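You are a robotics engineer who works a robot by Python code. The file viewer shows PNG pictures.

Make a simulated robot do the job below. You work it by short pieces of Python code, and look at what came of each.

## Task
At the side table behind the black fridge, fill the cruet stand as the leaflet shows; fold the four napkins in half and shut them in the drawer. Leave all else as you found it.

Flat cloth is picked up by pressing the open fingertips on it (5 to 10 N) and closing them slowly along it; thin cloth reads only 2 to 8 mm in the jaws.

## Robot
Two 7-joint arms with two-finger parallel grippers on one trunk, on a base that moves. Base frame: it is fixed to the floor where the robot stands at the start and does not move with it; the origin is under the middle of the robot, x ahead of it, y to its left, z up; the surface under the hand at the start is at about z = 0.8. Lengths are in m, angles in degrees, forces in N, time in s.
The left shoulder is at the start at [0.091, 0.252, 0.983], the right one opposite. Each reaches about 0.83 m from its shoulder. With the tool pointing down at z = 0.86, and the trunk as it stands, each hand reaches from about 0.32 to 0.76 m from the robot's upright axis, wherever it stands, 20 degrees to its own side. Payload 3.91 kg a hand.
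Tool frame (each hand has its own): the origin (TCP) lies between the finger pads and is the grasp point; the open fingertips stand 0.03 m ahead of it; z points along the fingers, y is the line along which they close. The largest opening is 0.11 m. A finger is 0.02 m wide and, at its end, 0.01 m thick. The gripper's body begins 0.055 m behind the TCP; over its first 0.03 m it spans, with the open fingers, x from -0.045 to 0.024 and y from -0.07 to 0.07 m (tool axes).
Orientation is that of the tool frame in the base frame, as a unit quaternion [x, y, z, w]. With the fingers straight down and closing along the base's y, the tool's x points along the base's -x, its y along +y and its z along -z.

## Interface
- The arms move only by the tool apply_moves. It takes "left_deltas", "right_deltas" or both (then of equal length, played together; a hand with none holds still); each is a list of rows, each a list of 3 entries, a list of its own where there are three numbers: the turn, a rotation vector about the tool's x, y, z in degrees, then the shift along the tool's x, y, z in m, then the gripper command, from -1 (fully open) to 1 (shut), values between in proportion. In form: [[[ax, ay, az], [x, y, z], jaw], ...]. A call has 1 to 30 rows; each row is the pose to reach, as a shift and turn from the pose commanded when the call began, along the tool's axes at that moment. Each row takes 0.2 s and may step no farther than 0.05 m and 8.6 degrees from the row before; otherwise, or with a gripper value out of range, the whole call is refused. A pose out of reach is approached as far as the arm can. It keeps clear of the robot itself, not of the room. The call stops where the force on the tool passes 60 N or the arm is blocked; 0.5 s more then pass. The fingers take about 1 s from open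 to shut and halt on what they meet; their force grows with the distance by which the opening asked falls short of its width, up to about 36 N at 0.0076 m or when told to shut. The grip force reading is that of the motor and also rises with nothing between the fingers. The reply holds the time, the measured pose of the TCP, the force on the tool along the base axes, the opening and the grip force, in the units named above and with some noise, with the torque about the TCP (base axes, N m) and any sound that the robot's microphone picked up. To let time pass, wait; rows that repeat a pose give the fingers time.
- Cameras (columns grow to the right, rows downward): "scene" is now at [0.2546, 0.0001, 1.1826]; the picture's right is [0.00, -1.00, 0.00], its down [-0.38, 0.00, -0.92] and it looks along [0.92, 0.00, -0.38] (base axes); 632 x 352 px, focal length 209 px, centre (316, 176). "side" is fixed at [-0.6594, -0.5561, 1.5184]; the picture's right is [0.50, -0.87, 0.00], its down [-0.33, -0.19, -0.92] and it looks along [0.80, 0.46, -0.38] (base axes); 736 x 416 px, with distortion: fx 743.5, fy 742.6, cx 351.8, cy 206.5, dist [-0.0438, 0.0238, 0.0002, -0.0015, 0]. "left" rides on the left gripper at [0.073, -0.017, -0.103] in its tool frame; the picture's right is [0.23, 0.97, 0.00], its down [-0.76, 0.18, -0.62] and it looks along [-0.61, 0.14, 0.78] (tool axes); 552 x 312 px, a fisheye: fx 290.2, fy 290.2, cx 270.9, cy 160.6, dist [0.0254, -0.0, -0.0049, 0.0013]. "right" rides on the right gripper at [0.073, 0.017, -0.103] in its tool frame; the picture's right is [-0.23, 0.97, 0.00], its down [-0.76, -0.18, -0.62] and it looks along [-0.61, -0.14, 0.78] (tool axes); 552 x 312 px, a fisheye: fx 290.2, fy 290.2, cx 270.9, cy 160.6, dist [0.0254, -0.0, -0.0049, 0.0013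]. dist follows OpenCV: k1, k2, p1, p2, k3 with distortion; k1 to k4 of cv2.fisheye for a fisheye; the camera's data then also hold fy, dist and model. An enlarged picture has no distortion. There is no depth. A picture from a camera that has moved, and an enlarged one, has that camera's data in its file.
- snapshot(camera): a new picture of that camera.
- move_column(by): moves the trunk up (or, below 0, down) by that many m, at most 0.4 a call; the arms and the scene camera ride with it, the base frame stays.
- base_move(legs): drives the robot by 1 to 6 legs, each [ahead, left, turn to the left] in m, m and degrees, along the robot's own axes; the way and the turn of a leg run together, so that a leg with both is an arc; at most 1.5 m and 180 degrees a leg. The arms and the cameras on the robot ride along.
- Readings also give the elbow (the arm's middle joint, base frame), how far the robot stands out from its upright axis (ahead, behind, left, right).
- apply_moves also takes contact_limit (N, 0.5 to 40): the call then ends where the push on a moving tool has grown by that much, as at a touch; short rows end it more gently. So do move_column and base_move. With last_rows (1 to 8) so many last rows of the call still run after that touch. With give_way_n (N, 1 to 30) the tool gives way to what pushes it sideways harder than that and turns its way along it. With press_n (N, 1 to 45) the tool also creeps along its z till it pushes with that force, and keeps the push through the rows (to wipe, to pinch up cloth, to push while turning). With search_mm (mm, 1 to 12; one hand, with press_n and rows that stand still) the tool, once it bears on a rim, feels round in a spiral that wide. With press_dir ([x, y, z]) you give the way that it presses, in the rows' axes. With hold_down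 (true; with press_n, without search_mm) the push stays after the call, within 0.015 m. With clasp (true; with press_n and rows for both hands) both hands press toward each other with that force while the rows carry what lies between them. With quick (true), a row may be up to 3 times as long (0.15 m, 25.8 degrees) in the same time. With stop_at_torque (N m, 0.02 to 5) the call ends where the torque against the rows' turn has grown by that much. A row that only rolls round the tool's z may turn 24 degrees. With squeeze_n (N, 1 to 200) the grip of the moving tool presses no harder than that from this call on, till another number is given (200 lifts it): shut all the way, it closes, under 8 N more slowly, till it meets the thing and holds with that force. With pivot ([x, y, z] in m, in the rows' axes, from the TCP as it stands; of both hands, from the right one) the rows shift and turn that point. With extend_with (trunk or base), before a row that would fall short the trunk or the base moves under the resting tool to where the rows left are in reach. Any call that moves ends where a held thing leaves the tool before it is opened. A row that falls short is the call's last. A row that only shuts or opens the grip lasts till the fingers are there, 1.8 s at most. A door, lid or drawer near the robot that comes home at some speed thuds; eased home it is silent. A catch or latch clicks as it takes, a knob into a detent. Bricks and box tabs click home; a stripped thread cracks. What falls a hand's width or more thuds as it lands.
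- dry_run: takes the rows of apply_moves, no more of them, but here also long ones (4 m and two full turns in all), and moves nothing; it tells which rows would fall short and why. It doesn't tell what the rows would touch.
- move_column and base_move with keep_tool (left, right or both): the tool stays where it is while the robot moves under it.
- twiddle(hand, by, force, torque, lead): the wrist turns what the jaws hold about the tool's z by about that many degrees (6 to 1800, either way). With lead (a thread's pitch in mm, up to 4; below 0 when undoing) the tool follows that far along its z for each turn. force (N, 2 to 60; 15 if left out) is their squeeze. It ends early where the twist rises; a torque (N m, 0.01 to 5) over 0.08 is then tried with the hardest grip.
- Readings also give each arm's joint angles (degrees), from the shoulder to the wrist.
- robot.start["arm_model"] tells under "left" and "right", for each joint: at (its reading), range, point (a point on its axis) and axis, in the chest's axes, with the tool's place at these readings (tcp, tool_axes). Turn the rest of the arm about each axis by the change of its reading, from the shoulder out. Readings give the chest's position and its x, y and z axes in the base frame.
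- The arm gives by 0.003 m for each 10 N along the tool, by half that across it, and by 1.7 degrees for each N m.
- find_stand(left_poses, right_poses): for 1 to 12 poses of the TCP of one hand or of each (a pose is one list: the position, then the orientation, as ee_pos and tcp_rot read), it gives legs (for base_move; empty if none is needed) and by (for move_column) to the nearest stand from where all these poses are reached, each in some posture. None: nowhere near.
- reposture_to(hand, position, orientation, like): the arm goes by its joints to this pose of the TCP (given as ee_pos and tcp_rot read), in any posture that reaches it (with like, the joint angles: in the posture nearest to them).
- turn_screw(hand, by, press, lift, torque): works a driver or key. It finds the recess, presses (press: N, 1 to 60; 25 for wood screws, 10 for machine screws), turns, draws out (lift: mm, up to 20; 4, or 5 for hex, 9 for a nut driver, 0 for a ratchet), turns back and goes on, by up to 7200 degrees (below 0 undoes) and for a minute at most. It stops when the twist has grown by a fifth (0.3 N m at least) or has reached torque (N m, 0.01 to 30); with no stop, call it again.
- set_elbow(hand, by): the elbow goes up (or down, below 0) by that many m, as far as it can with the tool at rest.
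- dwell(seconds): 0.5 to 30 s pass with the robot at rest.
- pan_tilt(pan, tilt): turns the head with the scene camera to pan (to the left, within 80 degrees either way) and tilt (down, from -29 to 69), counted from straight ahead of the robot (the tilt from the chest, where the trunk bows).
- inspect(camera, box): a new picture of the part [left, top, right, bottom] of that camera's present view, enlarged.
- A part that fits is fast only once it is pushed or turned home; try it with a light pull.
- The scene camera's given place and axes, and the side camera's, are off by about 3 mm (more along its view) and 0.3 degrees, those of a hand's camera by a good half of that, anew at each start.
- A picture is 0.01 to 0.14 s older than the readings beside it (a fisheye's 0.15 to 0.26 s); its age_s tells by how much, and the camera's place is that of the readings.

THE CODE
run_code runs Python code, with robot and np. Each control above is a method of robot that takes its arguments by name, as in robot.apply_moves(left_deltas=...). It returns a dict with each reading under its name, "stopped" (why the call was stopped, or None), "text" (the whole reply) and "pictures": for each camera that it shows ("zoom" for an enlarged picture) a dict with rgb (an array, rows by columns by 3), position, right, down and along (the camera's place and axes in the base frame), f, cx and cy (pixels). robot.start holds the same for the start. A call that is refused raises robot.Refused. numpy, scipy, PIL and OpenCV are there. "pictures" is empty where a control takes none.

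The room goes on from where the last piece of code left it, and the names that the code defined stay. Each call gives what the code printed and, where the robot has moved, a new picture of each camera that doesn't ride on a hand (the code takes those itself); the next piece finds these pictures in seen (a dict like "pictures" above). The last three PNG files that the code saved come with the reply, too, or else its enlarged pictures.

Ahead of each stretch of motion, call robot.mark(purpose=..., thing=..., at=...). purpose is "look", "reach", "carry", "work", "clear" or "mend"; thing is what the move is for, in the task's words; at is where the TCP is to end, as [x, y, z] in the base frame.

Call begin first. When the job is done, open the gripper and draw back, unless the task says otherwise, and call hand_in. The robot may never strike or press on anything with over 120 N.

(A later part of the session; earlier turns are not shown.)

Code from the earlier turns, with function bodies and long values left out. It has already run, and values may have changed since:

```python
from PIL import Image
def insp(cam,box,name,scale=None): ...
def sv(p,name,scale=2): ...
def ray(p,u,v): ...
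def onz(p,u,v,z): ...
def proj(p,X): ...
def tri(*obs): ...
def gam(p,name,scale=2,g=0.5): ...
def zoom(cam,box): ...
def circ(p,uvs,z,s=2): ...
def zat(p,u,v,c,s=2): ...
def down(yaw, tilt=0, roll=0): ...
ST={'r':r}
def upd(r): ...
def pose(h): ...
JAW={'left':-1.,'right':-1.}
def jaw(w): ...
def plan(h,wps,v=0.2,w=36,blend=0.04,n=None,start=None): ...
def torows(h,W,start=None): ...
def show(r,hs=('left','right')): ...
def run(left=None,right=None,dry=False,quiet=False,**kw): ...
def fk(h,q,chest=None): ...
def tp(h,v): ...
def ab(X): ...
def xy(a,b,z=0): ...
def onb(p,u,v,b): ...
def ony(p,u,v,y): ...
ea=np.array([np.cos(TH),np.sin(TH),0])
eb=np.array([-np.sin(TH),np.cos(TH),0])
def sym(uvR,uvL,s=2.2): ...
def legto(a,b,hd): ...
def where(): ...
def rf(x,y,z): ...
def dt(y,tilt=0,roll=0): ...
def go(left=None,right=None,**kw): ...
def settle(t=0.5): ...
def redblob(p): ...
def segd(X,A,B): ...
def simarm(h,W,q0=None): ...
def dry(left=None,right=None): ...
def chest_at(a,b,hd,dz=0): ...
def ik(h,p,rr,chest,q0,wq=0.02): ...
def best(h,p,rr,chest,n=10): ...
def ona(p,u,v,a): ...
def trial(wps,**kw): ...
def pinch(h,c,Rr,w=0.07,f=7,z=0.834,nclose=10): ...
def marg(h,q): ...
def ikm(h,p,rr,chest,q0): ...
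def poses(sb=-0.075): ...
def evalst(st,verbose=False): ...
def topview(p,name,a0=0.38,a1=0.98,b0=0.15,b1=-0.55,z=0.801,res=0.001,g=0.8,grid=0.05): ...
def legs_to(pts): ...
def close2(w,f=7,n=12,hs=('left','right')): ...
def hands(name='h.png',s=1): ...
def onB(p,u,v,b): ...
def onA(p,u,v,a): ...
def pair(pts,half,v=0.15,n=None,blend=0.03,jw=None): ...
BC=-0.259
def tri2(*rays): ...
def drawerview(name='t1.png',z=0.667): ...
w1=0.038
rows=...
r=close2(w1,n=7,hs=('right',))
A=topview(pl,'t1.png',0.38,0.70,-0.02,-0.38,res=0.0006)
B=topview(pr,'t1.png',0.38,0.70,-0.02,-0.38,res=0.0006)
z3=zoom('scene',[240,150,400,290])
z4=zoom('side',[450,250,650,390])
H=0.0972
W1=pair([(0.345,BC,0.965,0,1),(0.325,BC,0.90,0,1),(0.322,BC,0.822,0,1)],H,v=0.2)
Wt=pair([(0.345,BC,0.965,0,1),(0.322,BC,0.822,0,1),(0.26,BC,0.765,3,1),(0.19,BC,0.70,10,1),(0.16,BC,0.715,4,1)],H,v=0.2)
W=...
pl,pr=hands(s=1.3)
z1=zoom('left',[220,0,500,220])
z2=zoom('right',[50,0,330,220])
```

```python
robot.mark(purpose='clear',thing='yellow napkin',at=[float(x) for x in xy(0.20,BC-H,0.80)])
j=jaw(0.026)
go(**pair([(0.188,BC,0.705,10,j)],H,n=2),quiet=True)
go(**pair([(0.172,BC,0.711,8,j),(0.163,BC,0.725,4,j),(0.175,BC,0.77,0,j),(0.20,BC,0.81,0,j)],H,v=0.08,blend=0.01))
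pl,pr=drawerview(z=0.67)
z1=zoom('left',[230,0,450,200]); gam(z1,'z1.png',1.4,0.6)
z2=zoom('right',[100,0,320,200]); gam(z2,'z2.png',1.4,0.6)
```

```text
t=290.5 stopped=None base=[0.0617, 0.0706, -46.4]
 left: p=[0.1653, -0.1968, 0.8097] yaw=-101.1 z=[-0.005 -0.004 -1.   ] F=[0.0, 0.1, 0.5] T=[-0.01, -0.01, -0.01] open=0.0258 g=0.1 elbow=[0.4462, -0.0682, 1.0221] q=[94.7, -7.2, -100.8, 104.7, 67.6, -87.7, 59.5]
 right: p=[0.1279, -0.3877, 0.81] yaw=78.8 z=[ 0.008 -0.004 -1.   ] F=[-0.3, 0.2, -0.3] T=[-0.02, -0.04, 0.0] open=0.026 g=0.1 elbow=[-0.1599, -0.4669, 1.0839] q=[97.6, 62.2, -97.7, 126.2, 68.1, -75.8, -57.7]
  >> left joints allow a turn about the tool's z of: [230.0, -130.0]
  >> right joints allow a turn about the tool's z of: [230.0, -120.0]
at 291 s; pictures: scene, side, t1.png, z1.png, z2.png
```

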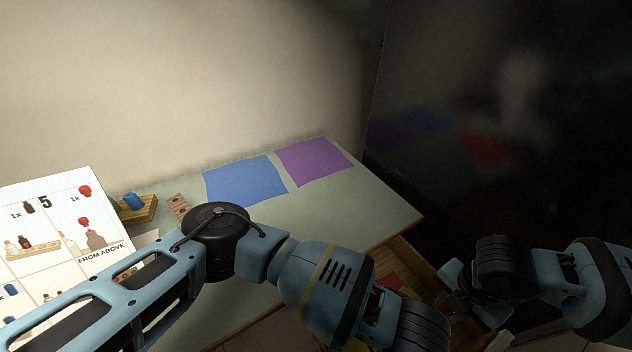

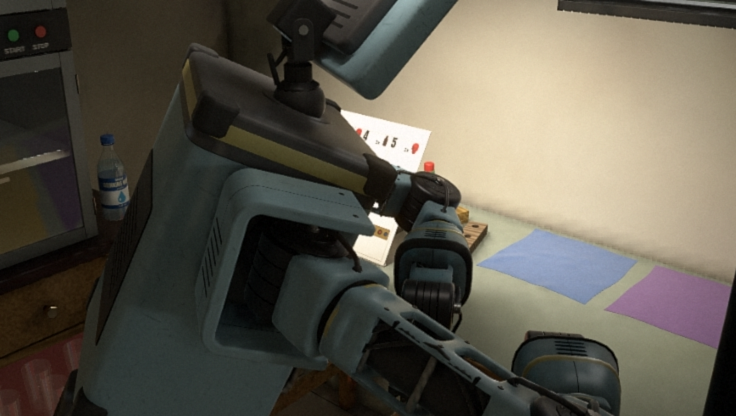

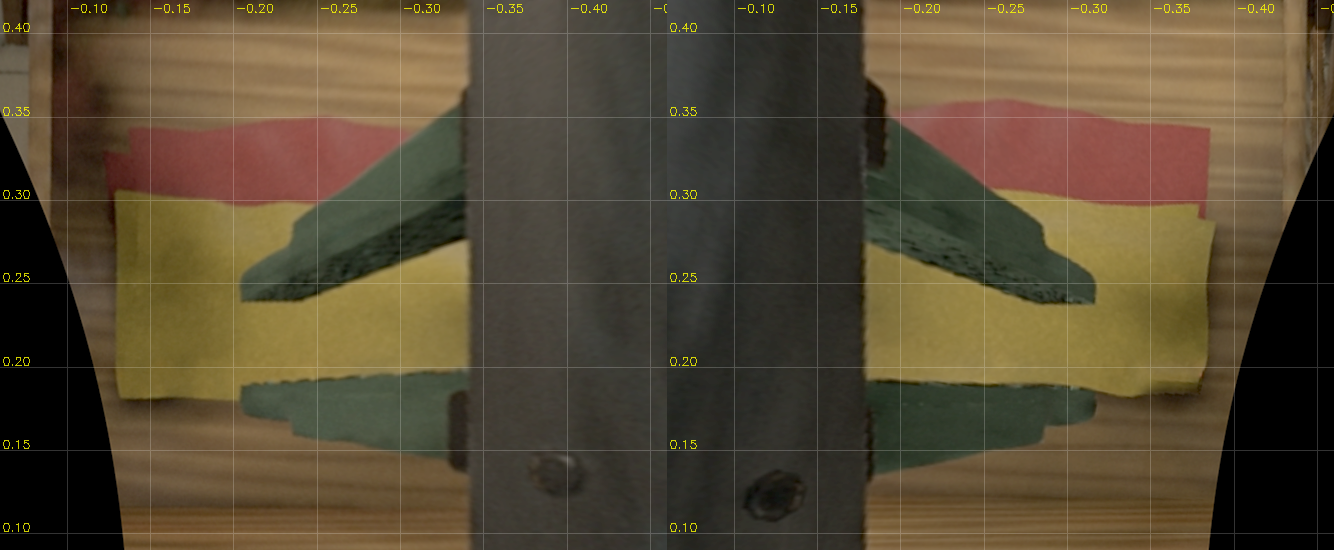

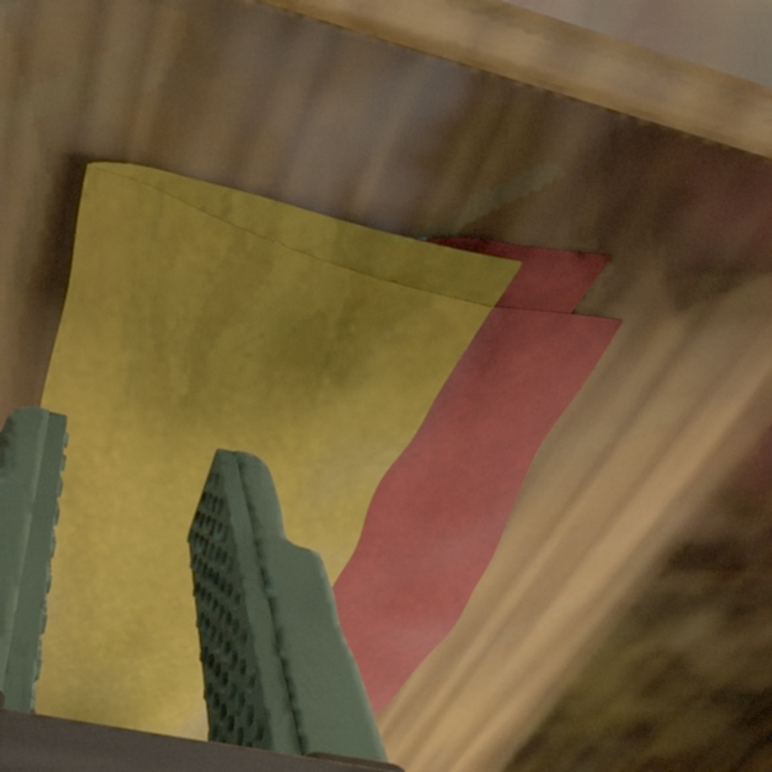

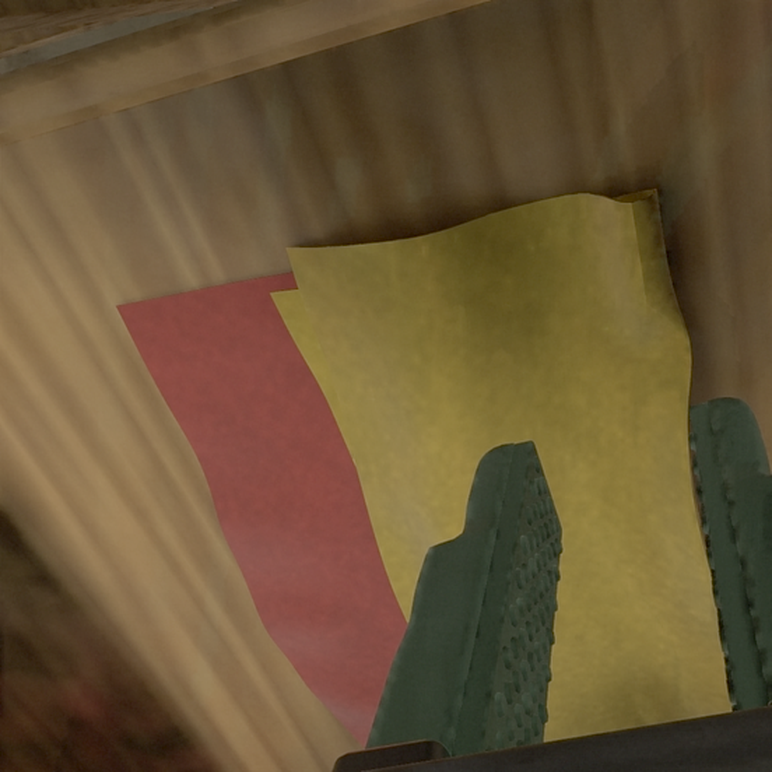

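```python
def leafclear(h,q):
    P=np.array([ab(x) for x in fk(h,q)[2]]); out=[]
    A=np.array([0.552,0.197,0.80]);U=np.array([0.115,0,0.28]);V=np.array([0,0.385,0])
    for p0,p1 in ((P[1],P[3]),(P[3],P[5])):
        for t in np.linspace(0,1,11):
            X=p0+t*(p1-p0)-A; u=np.clip(X@U/(U@U),0,1); v=np.clip(X@V/(V@V),0,1)
            out.append(np.linalg.norm(X-u*U-v*V))
    return round(min(out),3)
def simprint(h,W,q0=None,step=2):
    o=simarm(h,W,q0)
    for (q,e,el),w_ in list(zip(o,W))[::step]+[(o[-1],W[-1])]: print(ab(w_[0]).round(2),q.round(0),round(e,1),el.round(2),leafclear(h,q))
    return o[-1][0]
for tl in (0,25):
    print('tilt',tl)
    Wl=plan('left',[(xy(0.26,-0.16,0.89),dt(-80),jaw(0.05)),(xy(0.62,-0.09,0.90),dt(0,tl),-1),(xy(0.71,-0.078,0.87),None,None),(xy(0.71,-0.078,0.834),None,None),(xy(0.43,-0.078,0.834),None,None)],v=0.25,w=40)
    simprint('left',Wl,step=3)
print('before (red pinch, raised):',leafclear('left',np.array([111.6, 48.3, -106.6, 113.2, 79.1, -72.6, 11.8])),'yellow',leafclear('left',np.array([102.6, 31.4, -92.7, 96.7, 77.8, -81.9, 11.5])))
ps=seen['scene']; zb=zoom('scene',[190,125,370,235]); topview(zb,'t1.png',0.62,0.98,0.1,-0.52,res=0.0006);
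```

```text
tilt 0
[ 0.21 -0.16  0.83] [ 96.  -6. -99. 106.  69. -89.  61.] 0.0 [0.46 0.02 1.03] 0.245
[ 0.3  -0.15  0.89] [102.   6. -89. 111.  77. -94.  68.] 0.0 [0.51 0.07 1.07] 0.186
[ 0.4  -0.13  0.89] [102.  20. -86. 109.  78. -94.  76.] 0.0 [0.55 0.14 1.07] 0.119
[ 0.51 -0.11  0.9 ] [102.  29. -83. 102.  78. -93.  81.] 0.0 [0.57 0.19 1.08] 0.092
[ 0.61 -0.09  0.9 ] [103.  33. -80.  87.  79. -92.  85.] 0.0 [0.57 0.21 1.08] 0.088
[ 0.7  -0.08  0.85] [100.  30. -81.  65.  78. -85.  70.] 0.0 [0.57 0.2  1.07] 0.08
[ 0.57 -0.08  0.83] [ 96.  35. -83.  95.  74. -87.  94.] 0.0 [0.56 0.23 1.05] 0.082
[ 0.44 -0.08  0.83] [ 93.  31. -86. 113.  69. -91. 116.] 0.0 [0.56 0.21 1.03] 0.084
[ 0.43 -0.08  0.83] [ 93.  30. -86. 115.  69. -91. 119.] 0.0 [0.55 0.2  1.03] 0.084
tilt 25
[ 0.21 -0.16  0.83] [ 96.  -5. -99. 106.  69. -89.  61.] 0.0 [0.46 0.02 1.03] 0.244
[ 0.3  -0.15  0.89] [103.   6. -90. 113.  74. -94.  70.] 0.0 [0.51 0.07 1.07] 0.187
[ 0.4  -0.13  0.89] [104.  19. -89. 115.  68. -95.  82.] 0.0 [0.55 0.13 1.08] 0.124
[ 0.5  -0.11  0.9 ] [104.  28. -88. 112.  62. -95.  91.] 0.0 [0.57 0.19 1.08] 0.095
[ 0.6  -0.09  0.9 ] [104.  34. -87. 102.  56. -93.  99.] 0.0 [0.57 0.21 1.09] 0.09
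[ 0.7  -0.08  0.85] [101.  34. -88.  84.  53. -81.  90.] 0.0 [0.57 0.22 1.07] 0.08
[ 0.57 -0.08  0.83] [ 97.  33. -91. 106.  48. -92. 110.] 0.0 [0.56 0.22 1.05] 0.084
[ 0.44 -0.08  0.83] [  93.   24.  -93.  119.   46. -106.  128.] 0.0 [0.54 0.17 1.02] 0.094
[ 0.43 -0.08  0.83] [  92.   23.  -93.  120.   46. -108.  130.] 0.0 [0.54 0.16 1.01] 0.098
before (red pinch, raised): 0.098 yellow 0.089
at 291 s; pictures: t1.png
```

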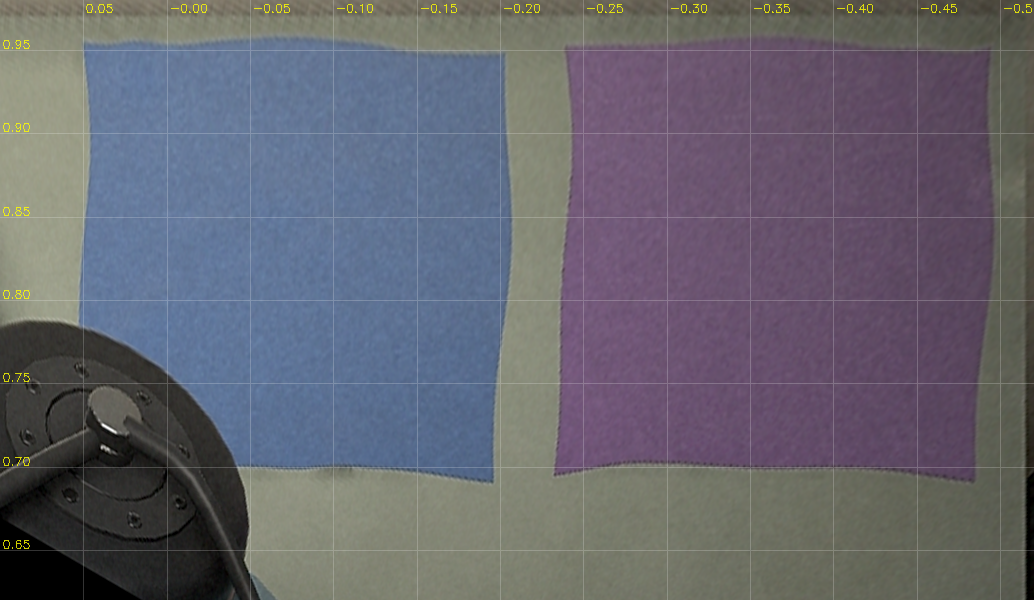

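```python
robot.mark(purpose='reach',thing='blue napkin',at=[float(x) for x in xy(0.718,-0.076,0.834)])
r=upd(robot.set_elbow(hand='left',by=0.07))
Wl=plan('left',[(xy(0.26,-0.16,0.89),dt(-80),jaw(0.05)),(xy(0.62,-0.09,0.90),dt(0),-1),(xy(0.718,-0.076,0.875),None,None)],v=0.25,w=36)
simprint('left',Wl,step=4)
go(left=Wl); where(); print(leafclear('left',np.array(ST['r']['left_joint angles'])))
pl=robot.snapshot(camera='left')['pictures']['left']; gam(pl,'t2.png',2,0.8)
topview(pl,'t1.png',0.62,0.98,0.1,-0.28,res=0.0006);
```

```text
[ 0.21 -0.16  0.83] [ 111.   -9. -109.  106.   80.  -74.   65.] 0.0 [ 0.46 -0.    1.11] 0.283
[ 0.32 -0.15  0.89] [ 118.    8. -103.  111.   87.  -77.   73.] 0.0 [0.53 0.07 1.15] 0.199
[ 0.45 -0.12  0.9 ] [ 119.   23. -104.  107.   89.  -77.   80.] 0.0 [0.56 0.15 1.16] 0.135
[ 0.57 -0.1   0.9 ] [ 119.   32. -104.   94.   92.  -77.   85.] 0.0 [0.58 0.2  1.15] 0.118
[ 0.7  -0.08  0.88] [ 115.   30. -103.   66.   95.  -77.   70.] 0.0 [0.57 0.19 1.13] 0.097
[ 0.72 -0.08  0.88] [ 114.   29. -103.   62.   95.  -77.   67.] 0.0 [0.57 0.19 1.13] 0.097
t=295.7 stopped=None base=[0.0617, 0.0706, -46.4]
 left: p=[0.6908, -0.2112, 0.8749] yaw=-10.9 z=[-0.002  0.002 -1.   ] F=[-0.3, 0.0, 0.3] T=[0.01, -0.04, -0.01] open=0.1098 g=0.0 elbow=[0.5982, 0.0761, 1.1288] q=[114.2, 29.5, -102.6, 61.4, 95.2, -77.6, 66.9]
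  >> left joints allow a turn about the tool's z of: [230.0, -100.0]
axis [0.0471 0.0811] hd -35.4 chest [0.0851 0.055  1.1537] out [0.69, 0.29, 0.46, 0.6]
  left tcp [ 0.7184 -0.0755  0.8749] sh [0.2449 0.2507 1.145 ] el [0.5729 0.1887 1.1289] wr [ 0.7192 -0.0752  1.0645]
  right tcp [ 0.1991 -0.3562  0.8102] sh [-0.0454 -0.1613  1.1449] el [-0.0662 -0.49    1.0882] wr [ 0.1977 -0.356   1.0004]
0.096
at 296 s; pictures: scene, side, t2.png, t1.png
```

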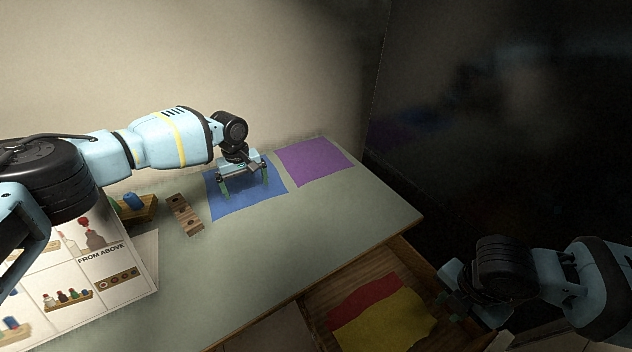

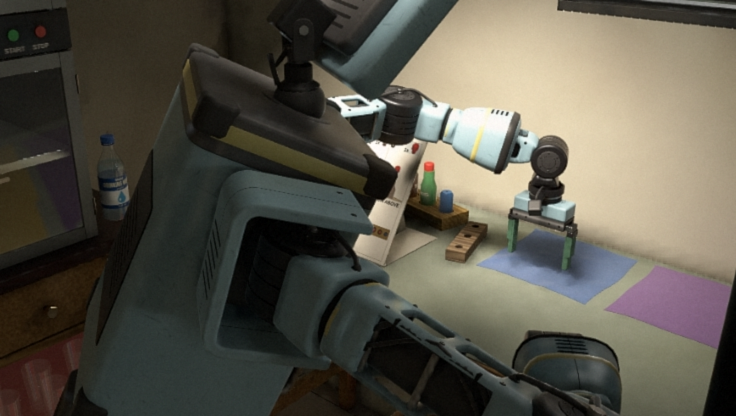

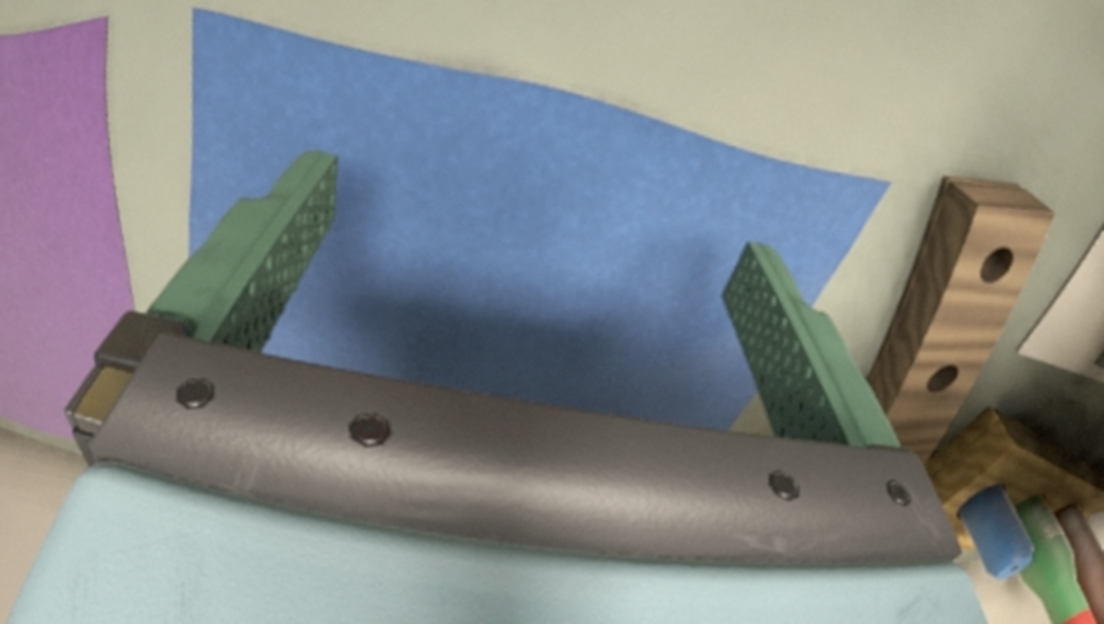

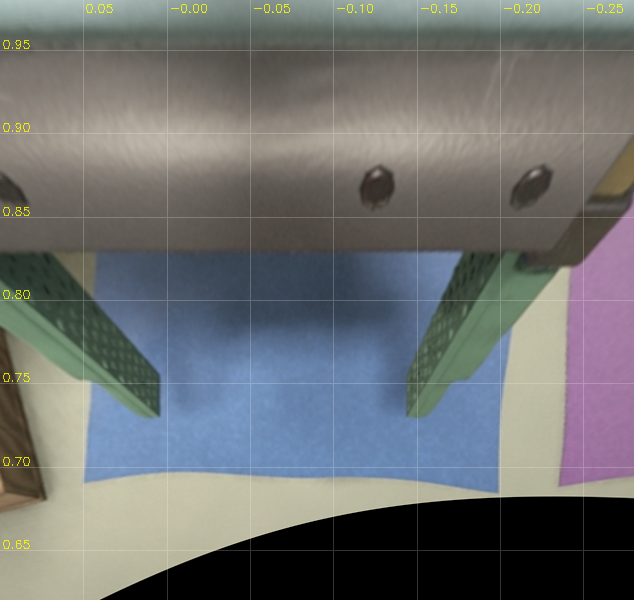

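```python
go(left=plan('left',[(xy(0.717,-0.076,0.8345),dt(0),-1)],v=0.08),quiet=True)
robot.mark(purpose='carry',thing='blue napkin',at=[float(x) for x in xy(0.435,-0.085,0.833)])
def drag(h,da,db,f=10,v=0.1,yaw=0,pre=4):
    n=int(np.ceil(np.hypot(da,db)/v/0.2))+2; wt=np.ones(n); wt[0]=0.35;wt[1]=0.75;wt[-1]=0.25;wt[-2]=0.6; s=np.cumsum(wt)/wt.sum()
    R=pose(h)[1]; d=R.inv().apply(da*ea+db*eb); ax=R.inv().apply([0,0,1.]); dn=[float(-x) for x in ax]
    rows=[[[0,0,0],[0,0,0],float(JAW[h])]]*pre+[[[float(x) for x in ax*yaw*k],[float(x) for x in d*k],float(JAW[h])] for k in s]
    r=upd(robot.apply_moves(**{h+'_deltas':rows},press_n=f,press_dir=dn)); show(r,[h]); return r
r=drag('left',-0.282,-0.008,yaw=1.0); where(); print(leafclear('left',np.array(ST['r']['left_joint angles'])))
pl=robot.snapshot(camera='left')['pictures']['left']; gam(pl,'t2.png',2,0.8)
zb=zoom('scene',[190,160,370,320]); gam(zb,'z1.png',1.6,0.7)
z4=zoom('side',[400,240,620,380]); gam(z4,'z4.png',1.6,0.7)
```

```text
t=301.6 stopped=None base=[0.0618, 0.0706, -46.4]
 left: p=[0.415, -0.1656, 0.8324] yaw=-10.1 z=[ 0.014 -0.005 -1.   ] F=[7.7, -0.5, 11.8] T=[0.13, -0.15, -0.09] open=0.1098 g=0.1 elbow=[0.5942, 0.0742, 1.096] q=[108.0, 28.6, -103.0, 113.0, 75.9, -77.8, 123.0]
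  >> left joints allow a turn about the tool's z of: [290.0, -50.0]
axis [0.0472 0.0811] hd -35.4 chest [0.0853 0.0553 1.1537] out [0.47, 0.29, 0.45, 0.6]
  left tcp [ 0.439  -0.0834  0.8324] sh [0.2452 0.2509 1.1449] el [0.5692 0.1859 1.0955] wr [ 0.4366 -0.0828  1.0221]
  right tcp [ 0.1993 -0.3559  0.8103] sh [-0.0452 -0.161   1.145 ] el [-0.066  -0.4897  1.0883] wr [ 0.1979 -0.3557  1.0005]
0.097
at 302 s; pictures: scene, side, t2.png, z1.png, z4.png
```

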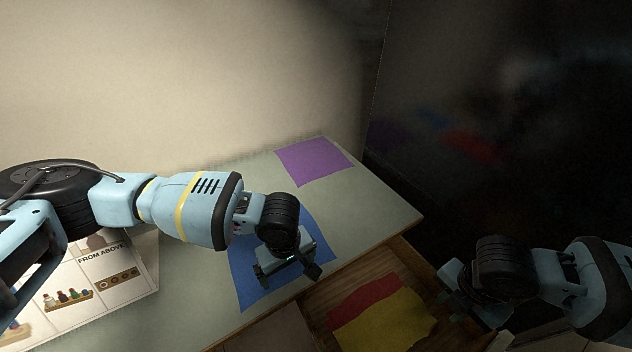

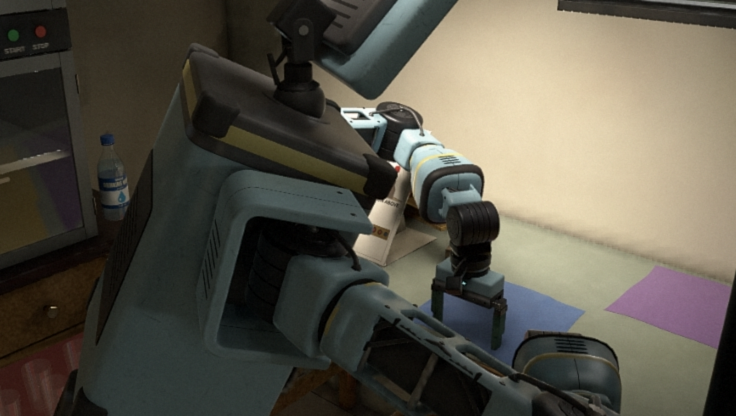

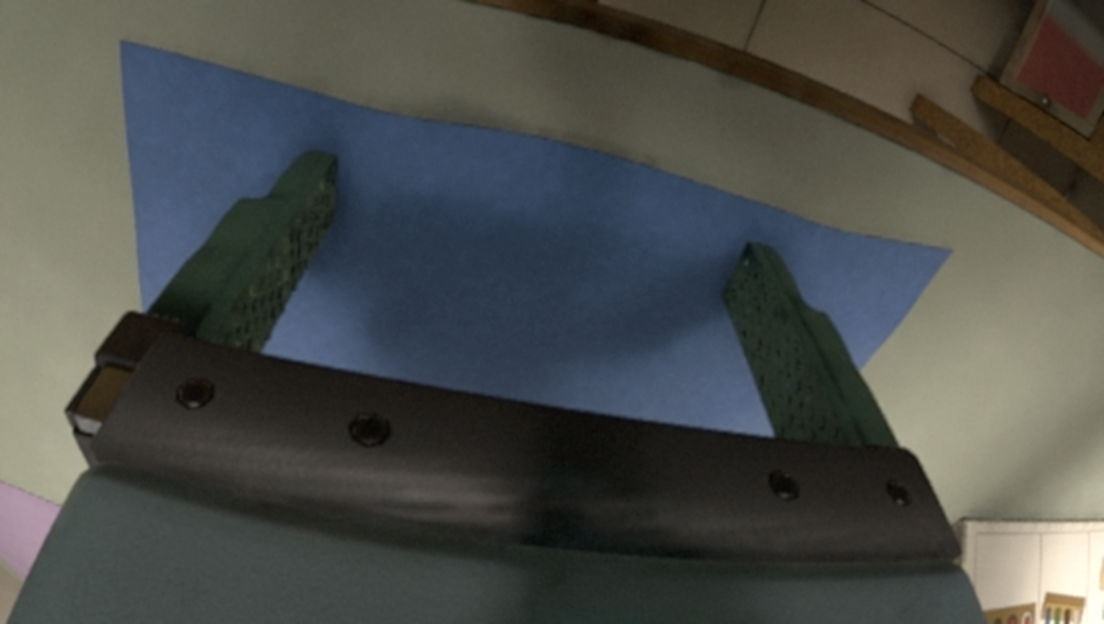

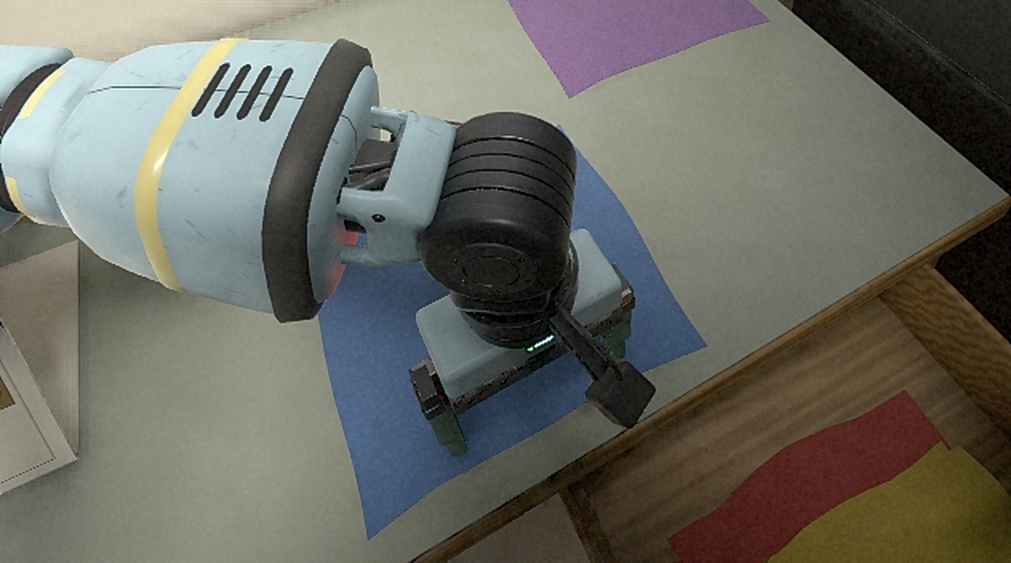

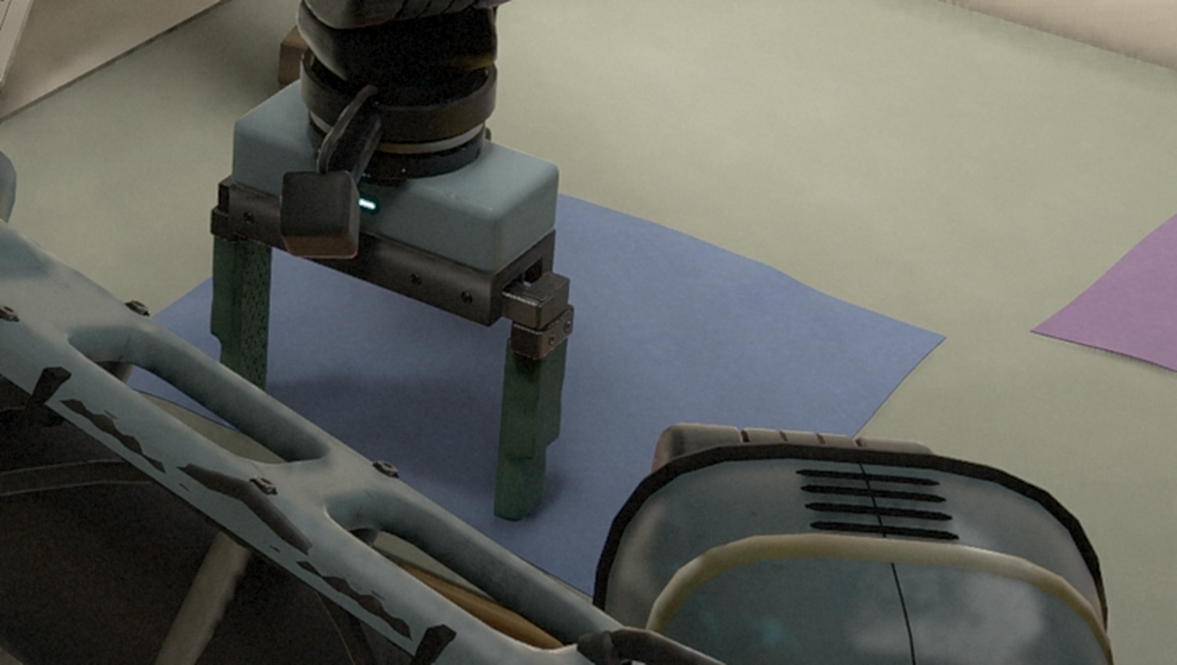

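```python
robot.mark(purpose='reach',thing='blue napkin',at=[float(x) for x in xy(0.54,-0.182,0.834)])
w=0.046
Wl=plan('left',[(xy(0.44,-0.083,0.87),None,-1),(xy(0.54,0.012,0.888),dt(-90),jaw(w))],v=0.15,w=36,blend=0.02)
Wr=plan('right',[(xy(0.24,-0.35,0.89),dt(90),jaw(w)),(xy(0.50,-0.21,0.90),None,None),(xy(0.54,-0.182,0.885),None,None)],n=len(Wl))
simprint('left',Wl,step=4)
go(left=Wl,right=Wr); where(); print(leafclear('left',np.array(ST['r']['left_joint angles'])))
def both(a0=0.38,a1=0.70,b0=0.10,b1=-0.26):
    pl=robot.snapshot(camera='left')['pictures']['left']; pr=robot.snapshot(camera='right')['pictures']['right']
    A=topview(pl,'t1.png',a0,a1,b0,b1,res=0.0006); B=topview(pr,'t1.png',a0,a1,b0,b1,res=0.0006); Image.fromarray(np.hstack([A,B])).save('t1.png'); return pl,pr
both(); hands(s=1.3);
```

```text
[ 0.44 -0.08  0.85] [ 109.   29. -102.  114.   77.  -79.  123.] 0.0 [0.57 0.19 1.1 ] 0.098
[ 0.46 -0.06  0.87] [ 113.   35. -102.  117.   81.  -79.   98.] 0.0 [0.58 0.22 1.12] 0.1
[ 0.49 -0.03  0.88] [ 115.   41. -103.  118.   83.  -78.   64.] 0.0 [0.58 0.26 1.13] 0.104
[ 0.52 -0.    0.89] [ 117.   48. -104.  118.   84.  -78.   29.] 0.0 [0.58 0.29 1.14] 0.11
[0.54 0.01 0.89] [ 118.   51. -104.  117.   85.  -78.   12.] 0.0 [0.57 0.31 1.14] 0.112
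t=305.3 stopped=None base=[0.0617, 0.0706, -46.4]
 left: p=[0.5293, -0.0902, 0.8828] yaw=-100.7 z=[-0.013 -0.    -1.   ] F=[0.1, 0.0, 0.5] T=[0.01, -0.02, 0.0] open=0.047 g=0.1 elbow=[0.6219, 0.197, 1.1401] q=[116.5, 50.8, -103.9, 117.3, 84.7, -77.5, 12.4]
 right: p=[0.4951, -0.2809, 0.8832] yaw=79.0 z=[-0.005  0.003 -1.   ] F=[-0.5, 0.4, -0.2] T=[-0.04, -0.06, 0.0] open=0.0462 g=0.0 elbow=[0.194, -0.3408, 1.0968] q=[107.5, -5.5, -89.7, 57.1, 82.6, -86.6, -62.4]
  >> left joints allow a turn about the tool's z of: [180.0, -160.0]
  >> right joints allow a turn about the tool's z of: [230.0, -110.0]
axis [0.0471 0.0811] hd -35.4 chest [0.085  0.0551 1.154 ] out [0.61, 0.29, 0.56, 0.31]
  left tcp [0.5368 0.0125 0.8828] sh [0.2449 0.2508 1.1452] el [0.5733 0.3122 1.1402] wr [0.5387 0.0131 1.0726]
  right tcp [ 0.5396 -0.1813  0.8832] sh [-0.0454 -0.1612  1.1452] el [ 0.2557 -0.2979  1.0969] wr [ 0.5408 -0.182   1.0736]
0.111
at 305 s; pictures: scene, side, t1.png, h.png
```

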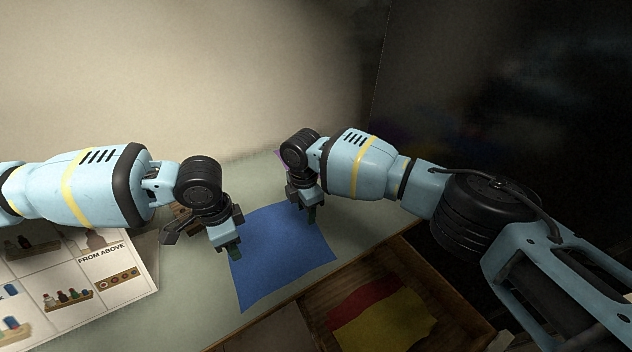

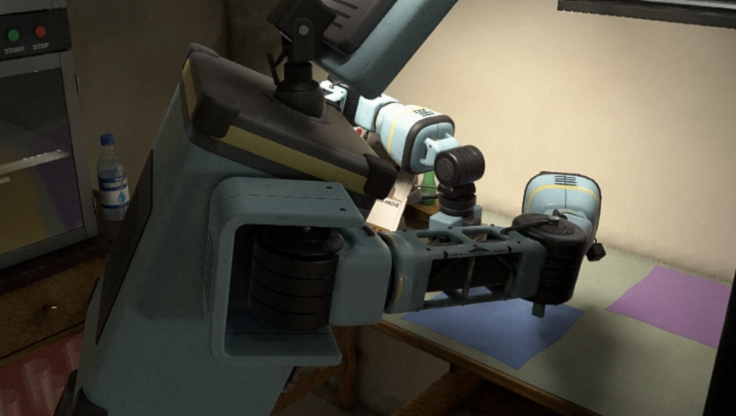

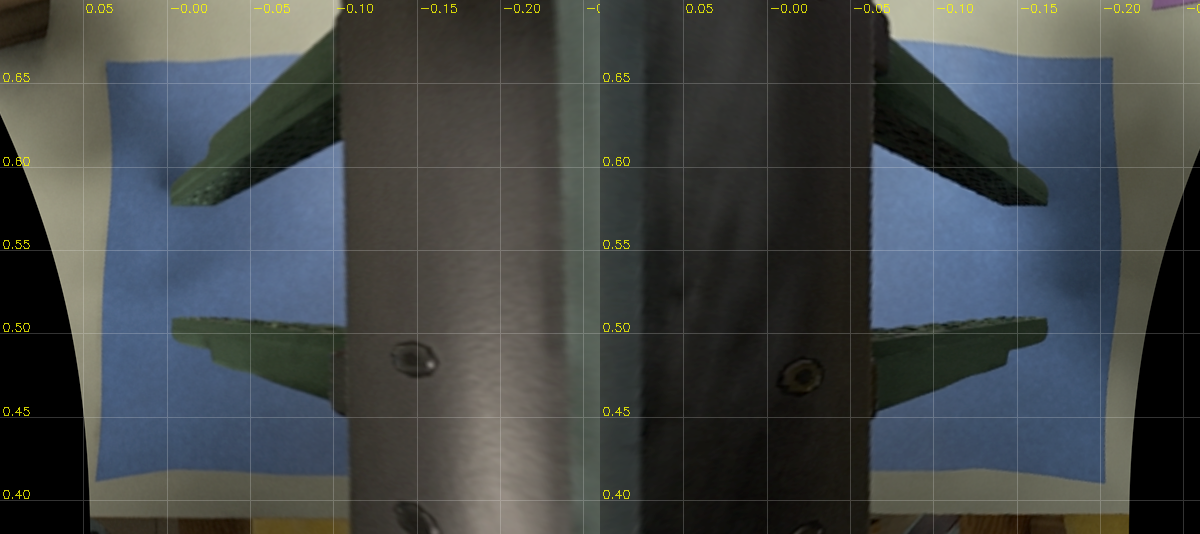

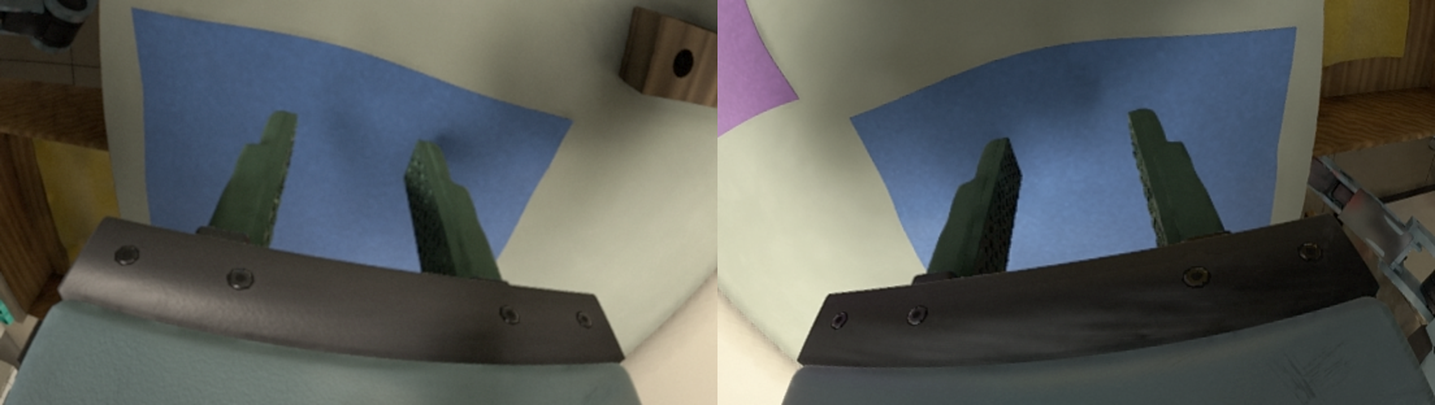

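```python
def press2(aL,bL,aR,bR,w,f=8):
    Wl=plan('left',[(xy(aL,bL,0.835),dt(-90),jaw(w))],v=0.08)
    Wr=plan('right',[(xy(aR,bR,0.835),dt(90),jaw(w))],n=len(Wl))
    r0=go(left=Wl,right=Wr,quiet=True)
    rows=[[[0,0,0],[0,0,0],jaw(w)]]*4
    r=upd(robot.apply_moves(left_deltas=rows,right_deltas=rows,press_n=f))
    for h in ('left','right'):
        F=np.array(r[h+'_ft_force'])-r0[h+'_ft_force']; T=np.array(r[h+'_torque'])-r0[h+'_torque']
        print(h,ab(r[h+'_ee_pos']),'F0',r0[h+'_ft_force'],'F',F.round(1),'T',T.round(2),'load centre along a',round((-0.03*(F@ea)-T@eb)/F[2],3),'lean',round(np.degrees(pose(h)[1].apply([0,0,1])@ea),2))
    return r
r=press2(0.537,0.010,0.538,-0.184,w)
```

```text
left [0.5362 0.0106 0.8323] F0 [0.1, 0.1, 0.6] F [-1.1  1.3  9.2] T [0.12 0.05 0.08] load centre along a -0.003 lean -0.07
right [ 0.5379 -0.1839  0.833 ] F0 [-0.1, 0.6, -0.2] F [-0.6 -1.6  8.5] T [ 0.05 -0.06  0.  ] load centre along a 0.007 lean 0.25
at 308 s; pictures: scene, side
```

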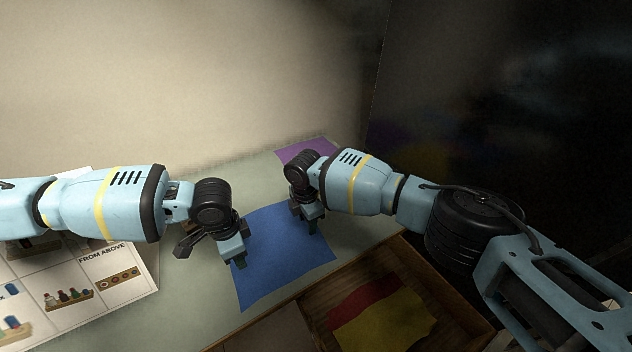

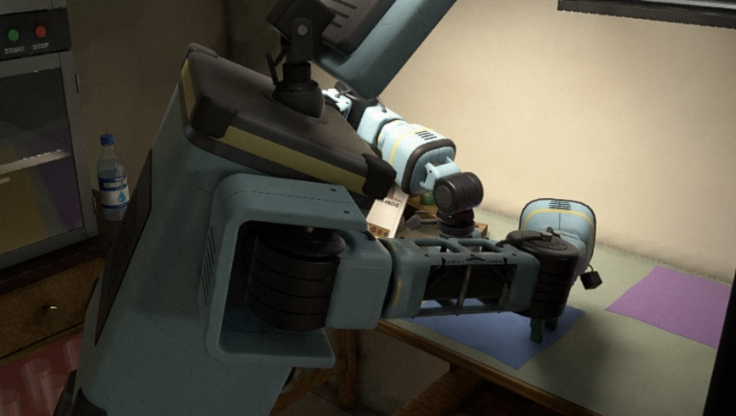

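```python
robot.mark(purpose='work',thing='blue napkin',at=[float(x) for x in xy(0.538,-0.184,0.833)])
def close3(w,f=8,n=9,hs=('left','right')):
    js=list(np.linspace(jaw(w),1,n+1)[1:])+[1.0]
    rows=[[[0,0,0],[0.00015*min(i+1,n),0,0],float(j)] for i,j in enumerate(js)]
    r=upd(robot.apply_moves(**{h+'_deltas':rows for h in hs},press_n=f))
    for h in hs: JAW[h]=1.0
    show(r,hs); return r
r=close3(w)
both(); hands(s=1.3);
zb=zoom('scene',[200,185,350,320]); gam(zb,'z1.png',1.6,0.7)
```

```text
t=311.7 stopped=None base=[0.0618, 0.0706, -46.4]
 left: p=[0.529, -0.0918, 0.8322] yaw=-101.2 z=[-0.003  0.    -1.   ] F=[-0.9, -1.0, 5.0] T=[-0.03, -0.03, 0.02] open=0.002 g=35.8 elbow=[0.621, 0.1858, 1.1199] q=[112.1, 48.7, -107.6, 114.3, 78.9, -72.5, 12.7]
 right: p=[0.4932, -0.2838, 0.8333] yaw=79.3 z=[ 0.006 -0.001 -1.   ] F=[0.2, 1.4, 10.0] T=[0.0, 0.03, -0.02] open=0.002 g=35.7 elbow=[0.193, -0.3351, 1.0719] q=[103.4, -6.1, -92.7, 54.4, 80.4, -81.4, -64.0]
  >> left joints allow a turn about the tool's z of: [180.0, -160.0]
  >> right joints allow a turn about the tool's z of: [240.0, -100.0]
at 312 s; pictures: scene, side, t1.png, h.png, z1.png
```

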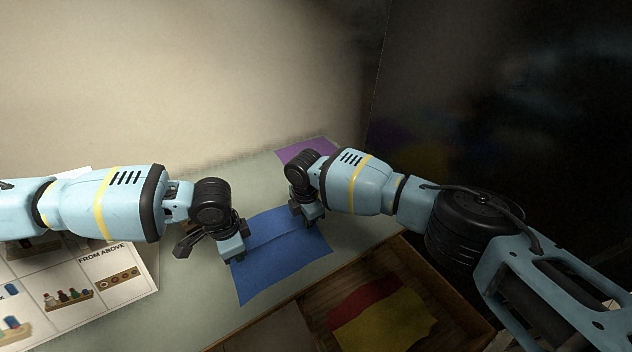

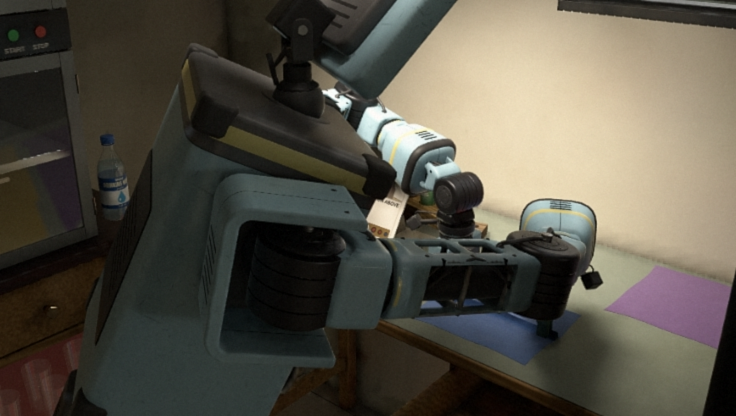

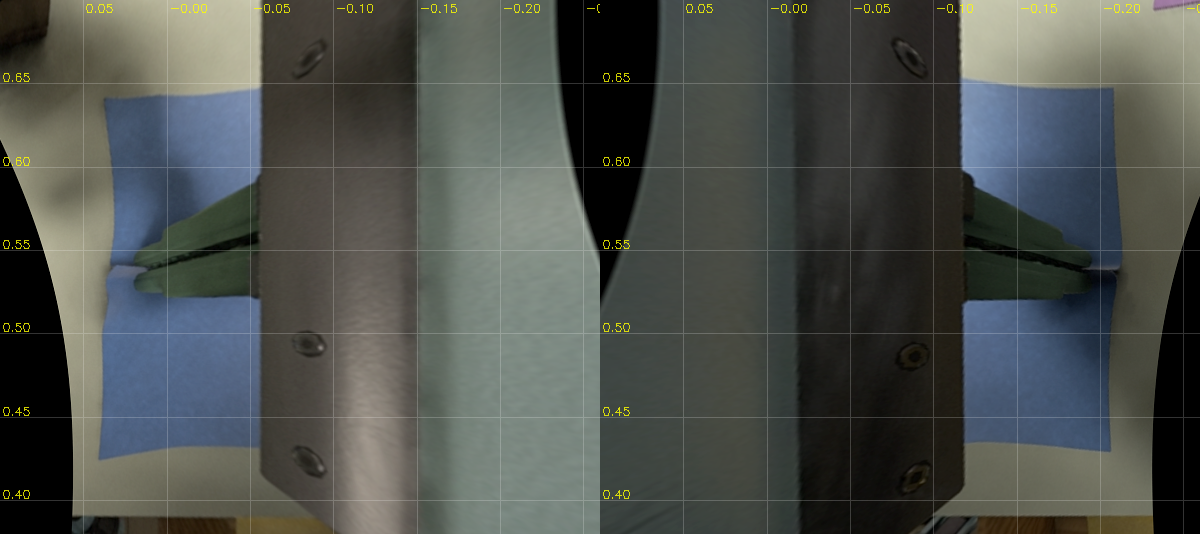

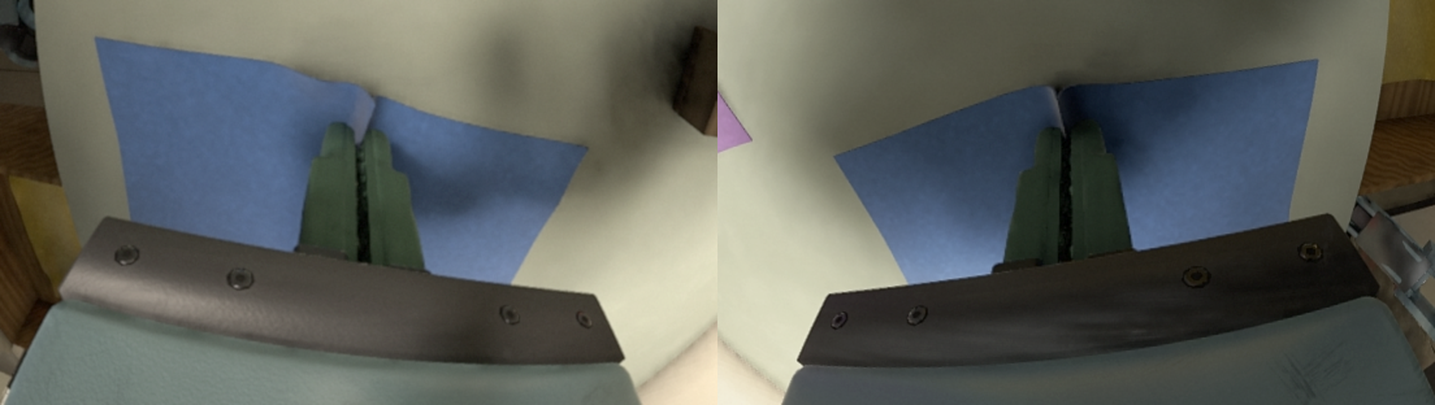

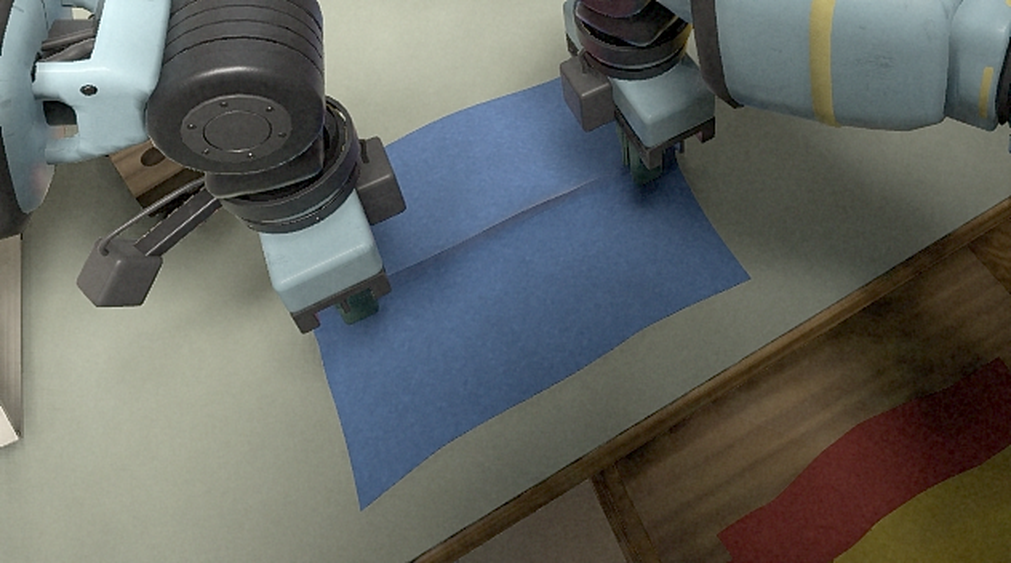

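```python
H=0.097
robot.mark(purpose='carry',thing='blue napkin',at=[float(x) for x in xy(0.225,BC-H,0.709)])
go(**pair([(0.537,-0.087,0.90,0,1),(0.53,-0.092,0.968,0,1),(0.372,BC+0.01,0.968,0,1),(0.357,BC,0.91,0,1),(0.357,BC,0.83,0,1)],H,v=0.16))
r=ST['r']; assert r['left_opening']>0.0012 and r['right_opening']>0.0012
go(**pair([(0.335,BC,0.803,0,1),(0.297,BC,0.773,3,1),(0.257,BC,0.739,8,1),(0.235,BC,0.717,13,1),(0.225,BC,0.709,14,1)],H,v=0.09,blend=0.015))
pl,pr=hands(s=1.3)
z1=zoom('left',[220,0,500,220]); gam(z1,'z1.png',1.4,0.6)
z2=zoom('right',[50,0,330,220]); gam(z2,'z2.png',1.4,0.6)
```

```text
t=315.7 stopped=None base=[0.0617, 0.0706, -46.4]
 left: p=[0.3197, -0.2263, 0.8258] yaw=-101.2 z=[ 0.006 -0.001 -1.   ] F=[0.0, -0.1, 0.5] T=[0.02, -0.01, 0.01] open=0.002 g=35.5 elbow=[0.5339, -0.0239, 1.106] q=[110.7, 8.8, -107.2, 102.9, 80.4, -74.0, 41.4]
 right: p=[0.2823, -0.4181, 0.8263] yaw=78.8 z=[-0.006 -0.008 -1.   ] F=[-0.5, 0.4, -0.4] T=[-0.04, -0.06, 0.0] open=0.002 g=35.5 elbow=[-0.016, -0.4702, 1.0711] q=[101.0, 37.4, -91.8, 98.0, 76.2, -81.4, -63.1]
  >> left joints allow a turn about the tool's z of: [210.0, -130.0]
  >> right joints allow a turn about the tool's z of: [240.0, -110.0]
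t=318.7 stopped=None base=[0.0617, 0.0706, -46.4]
 left: p=[0.1897, -0.2016, 0.709] yaw=-100.8 z=[ 0.233 -0.042 -0.972] F=[0.2, 0.0, 1.0] T=[0.02, 0.05, 0.0] open=0.002 g=35.7 elbow=[0.4081, -0.081, 1.0099] q=[93.2, -14.3, -118.4, 92.0, 59.2, -82.2, 63.2]
 right: p=[0.1522, -0.3919, 0.7095] yaw=78.9 z=[ 0.24  -0.044 -0.97 ] F=[0.4, -0.2, -0.1] T=[0.05, 0.07, 0.01] open=0.002 g=35.6 elbow=[-0.1599, -0.4519, 1.032] q=[81.7, 59.2, -97.5, 116.4, 46.9, -54.5, -55.1]
  >> left joints allow a turn about the tool's z of: [50.0, -150.0]
  >> right joints allow a turn about the tool's z of: [310.0, -140.0]
at 319 s; pictures: scene, side, h.png, z1.png, z2.png
```

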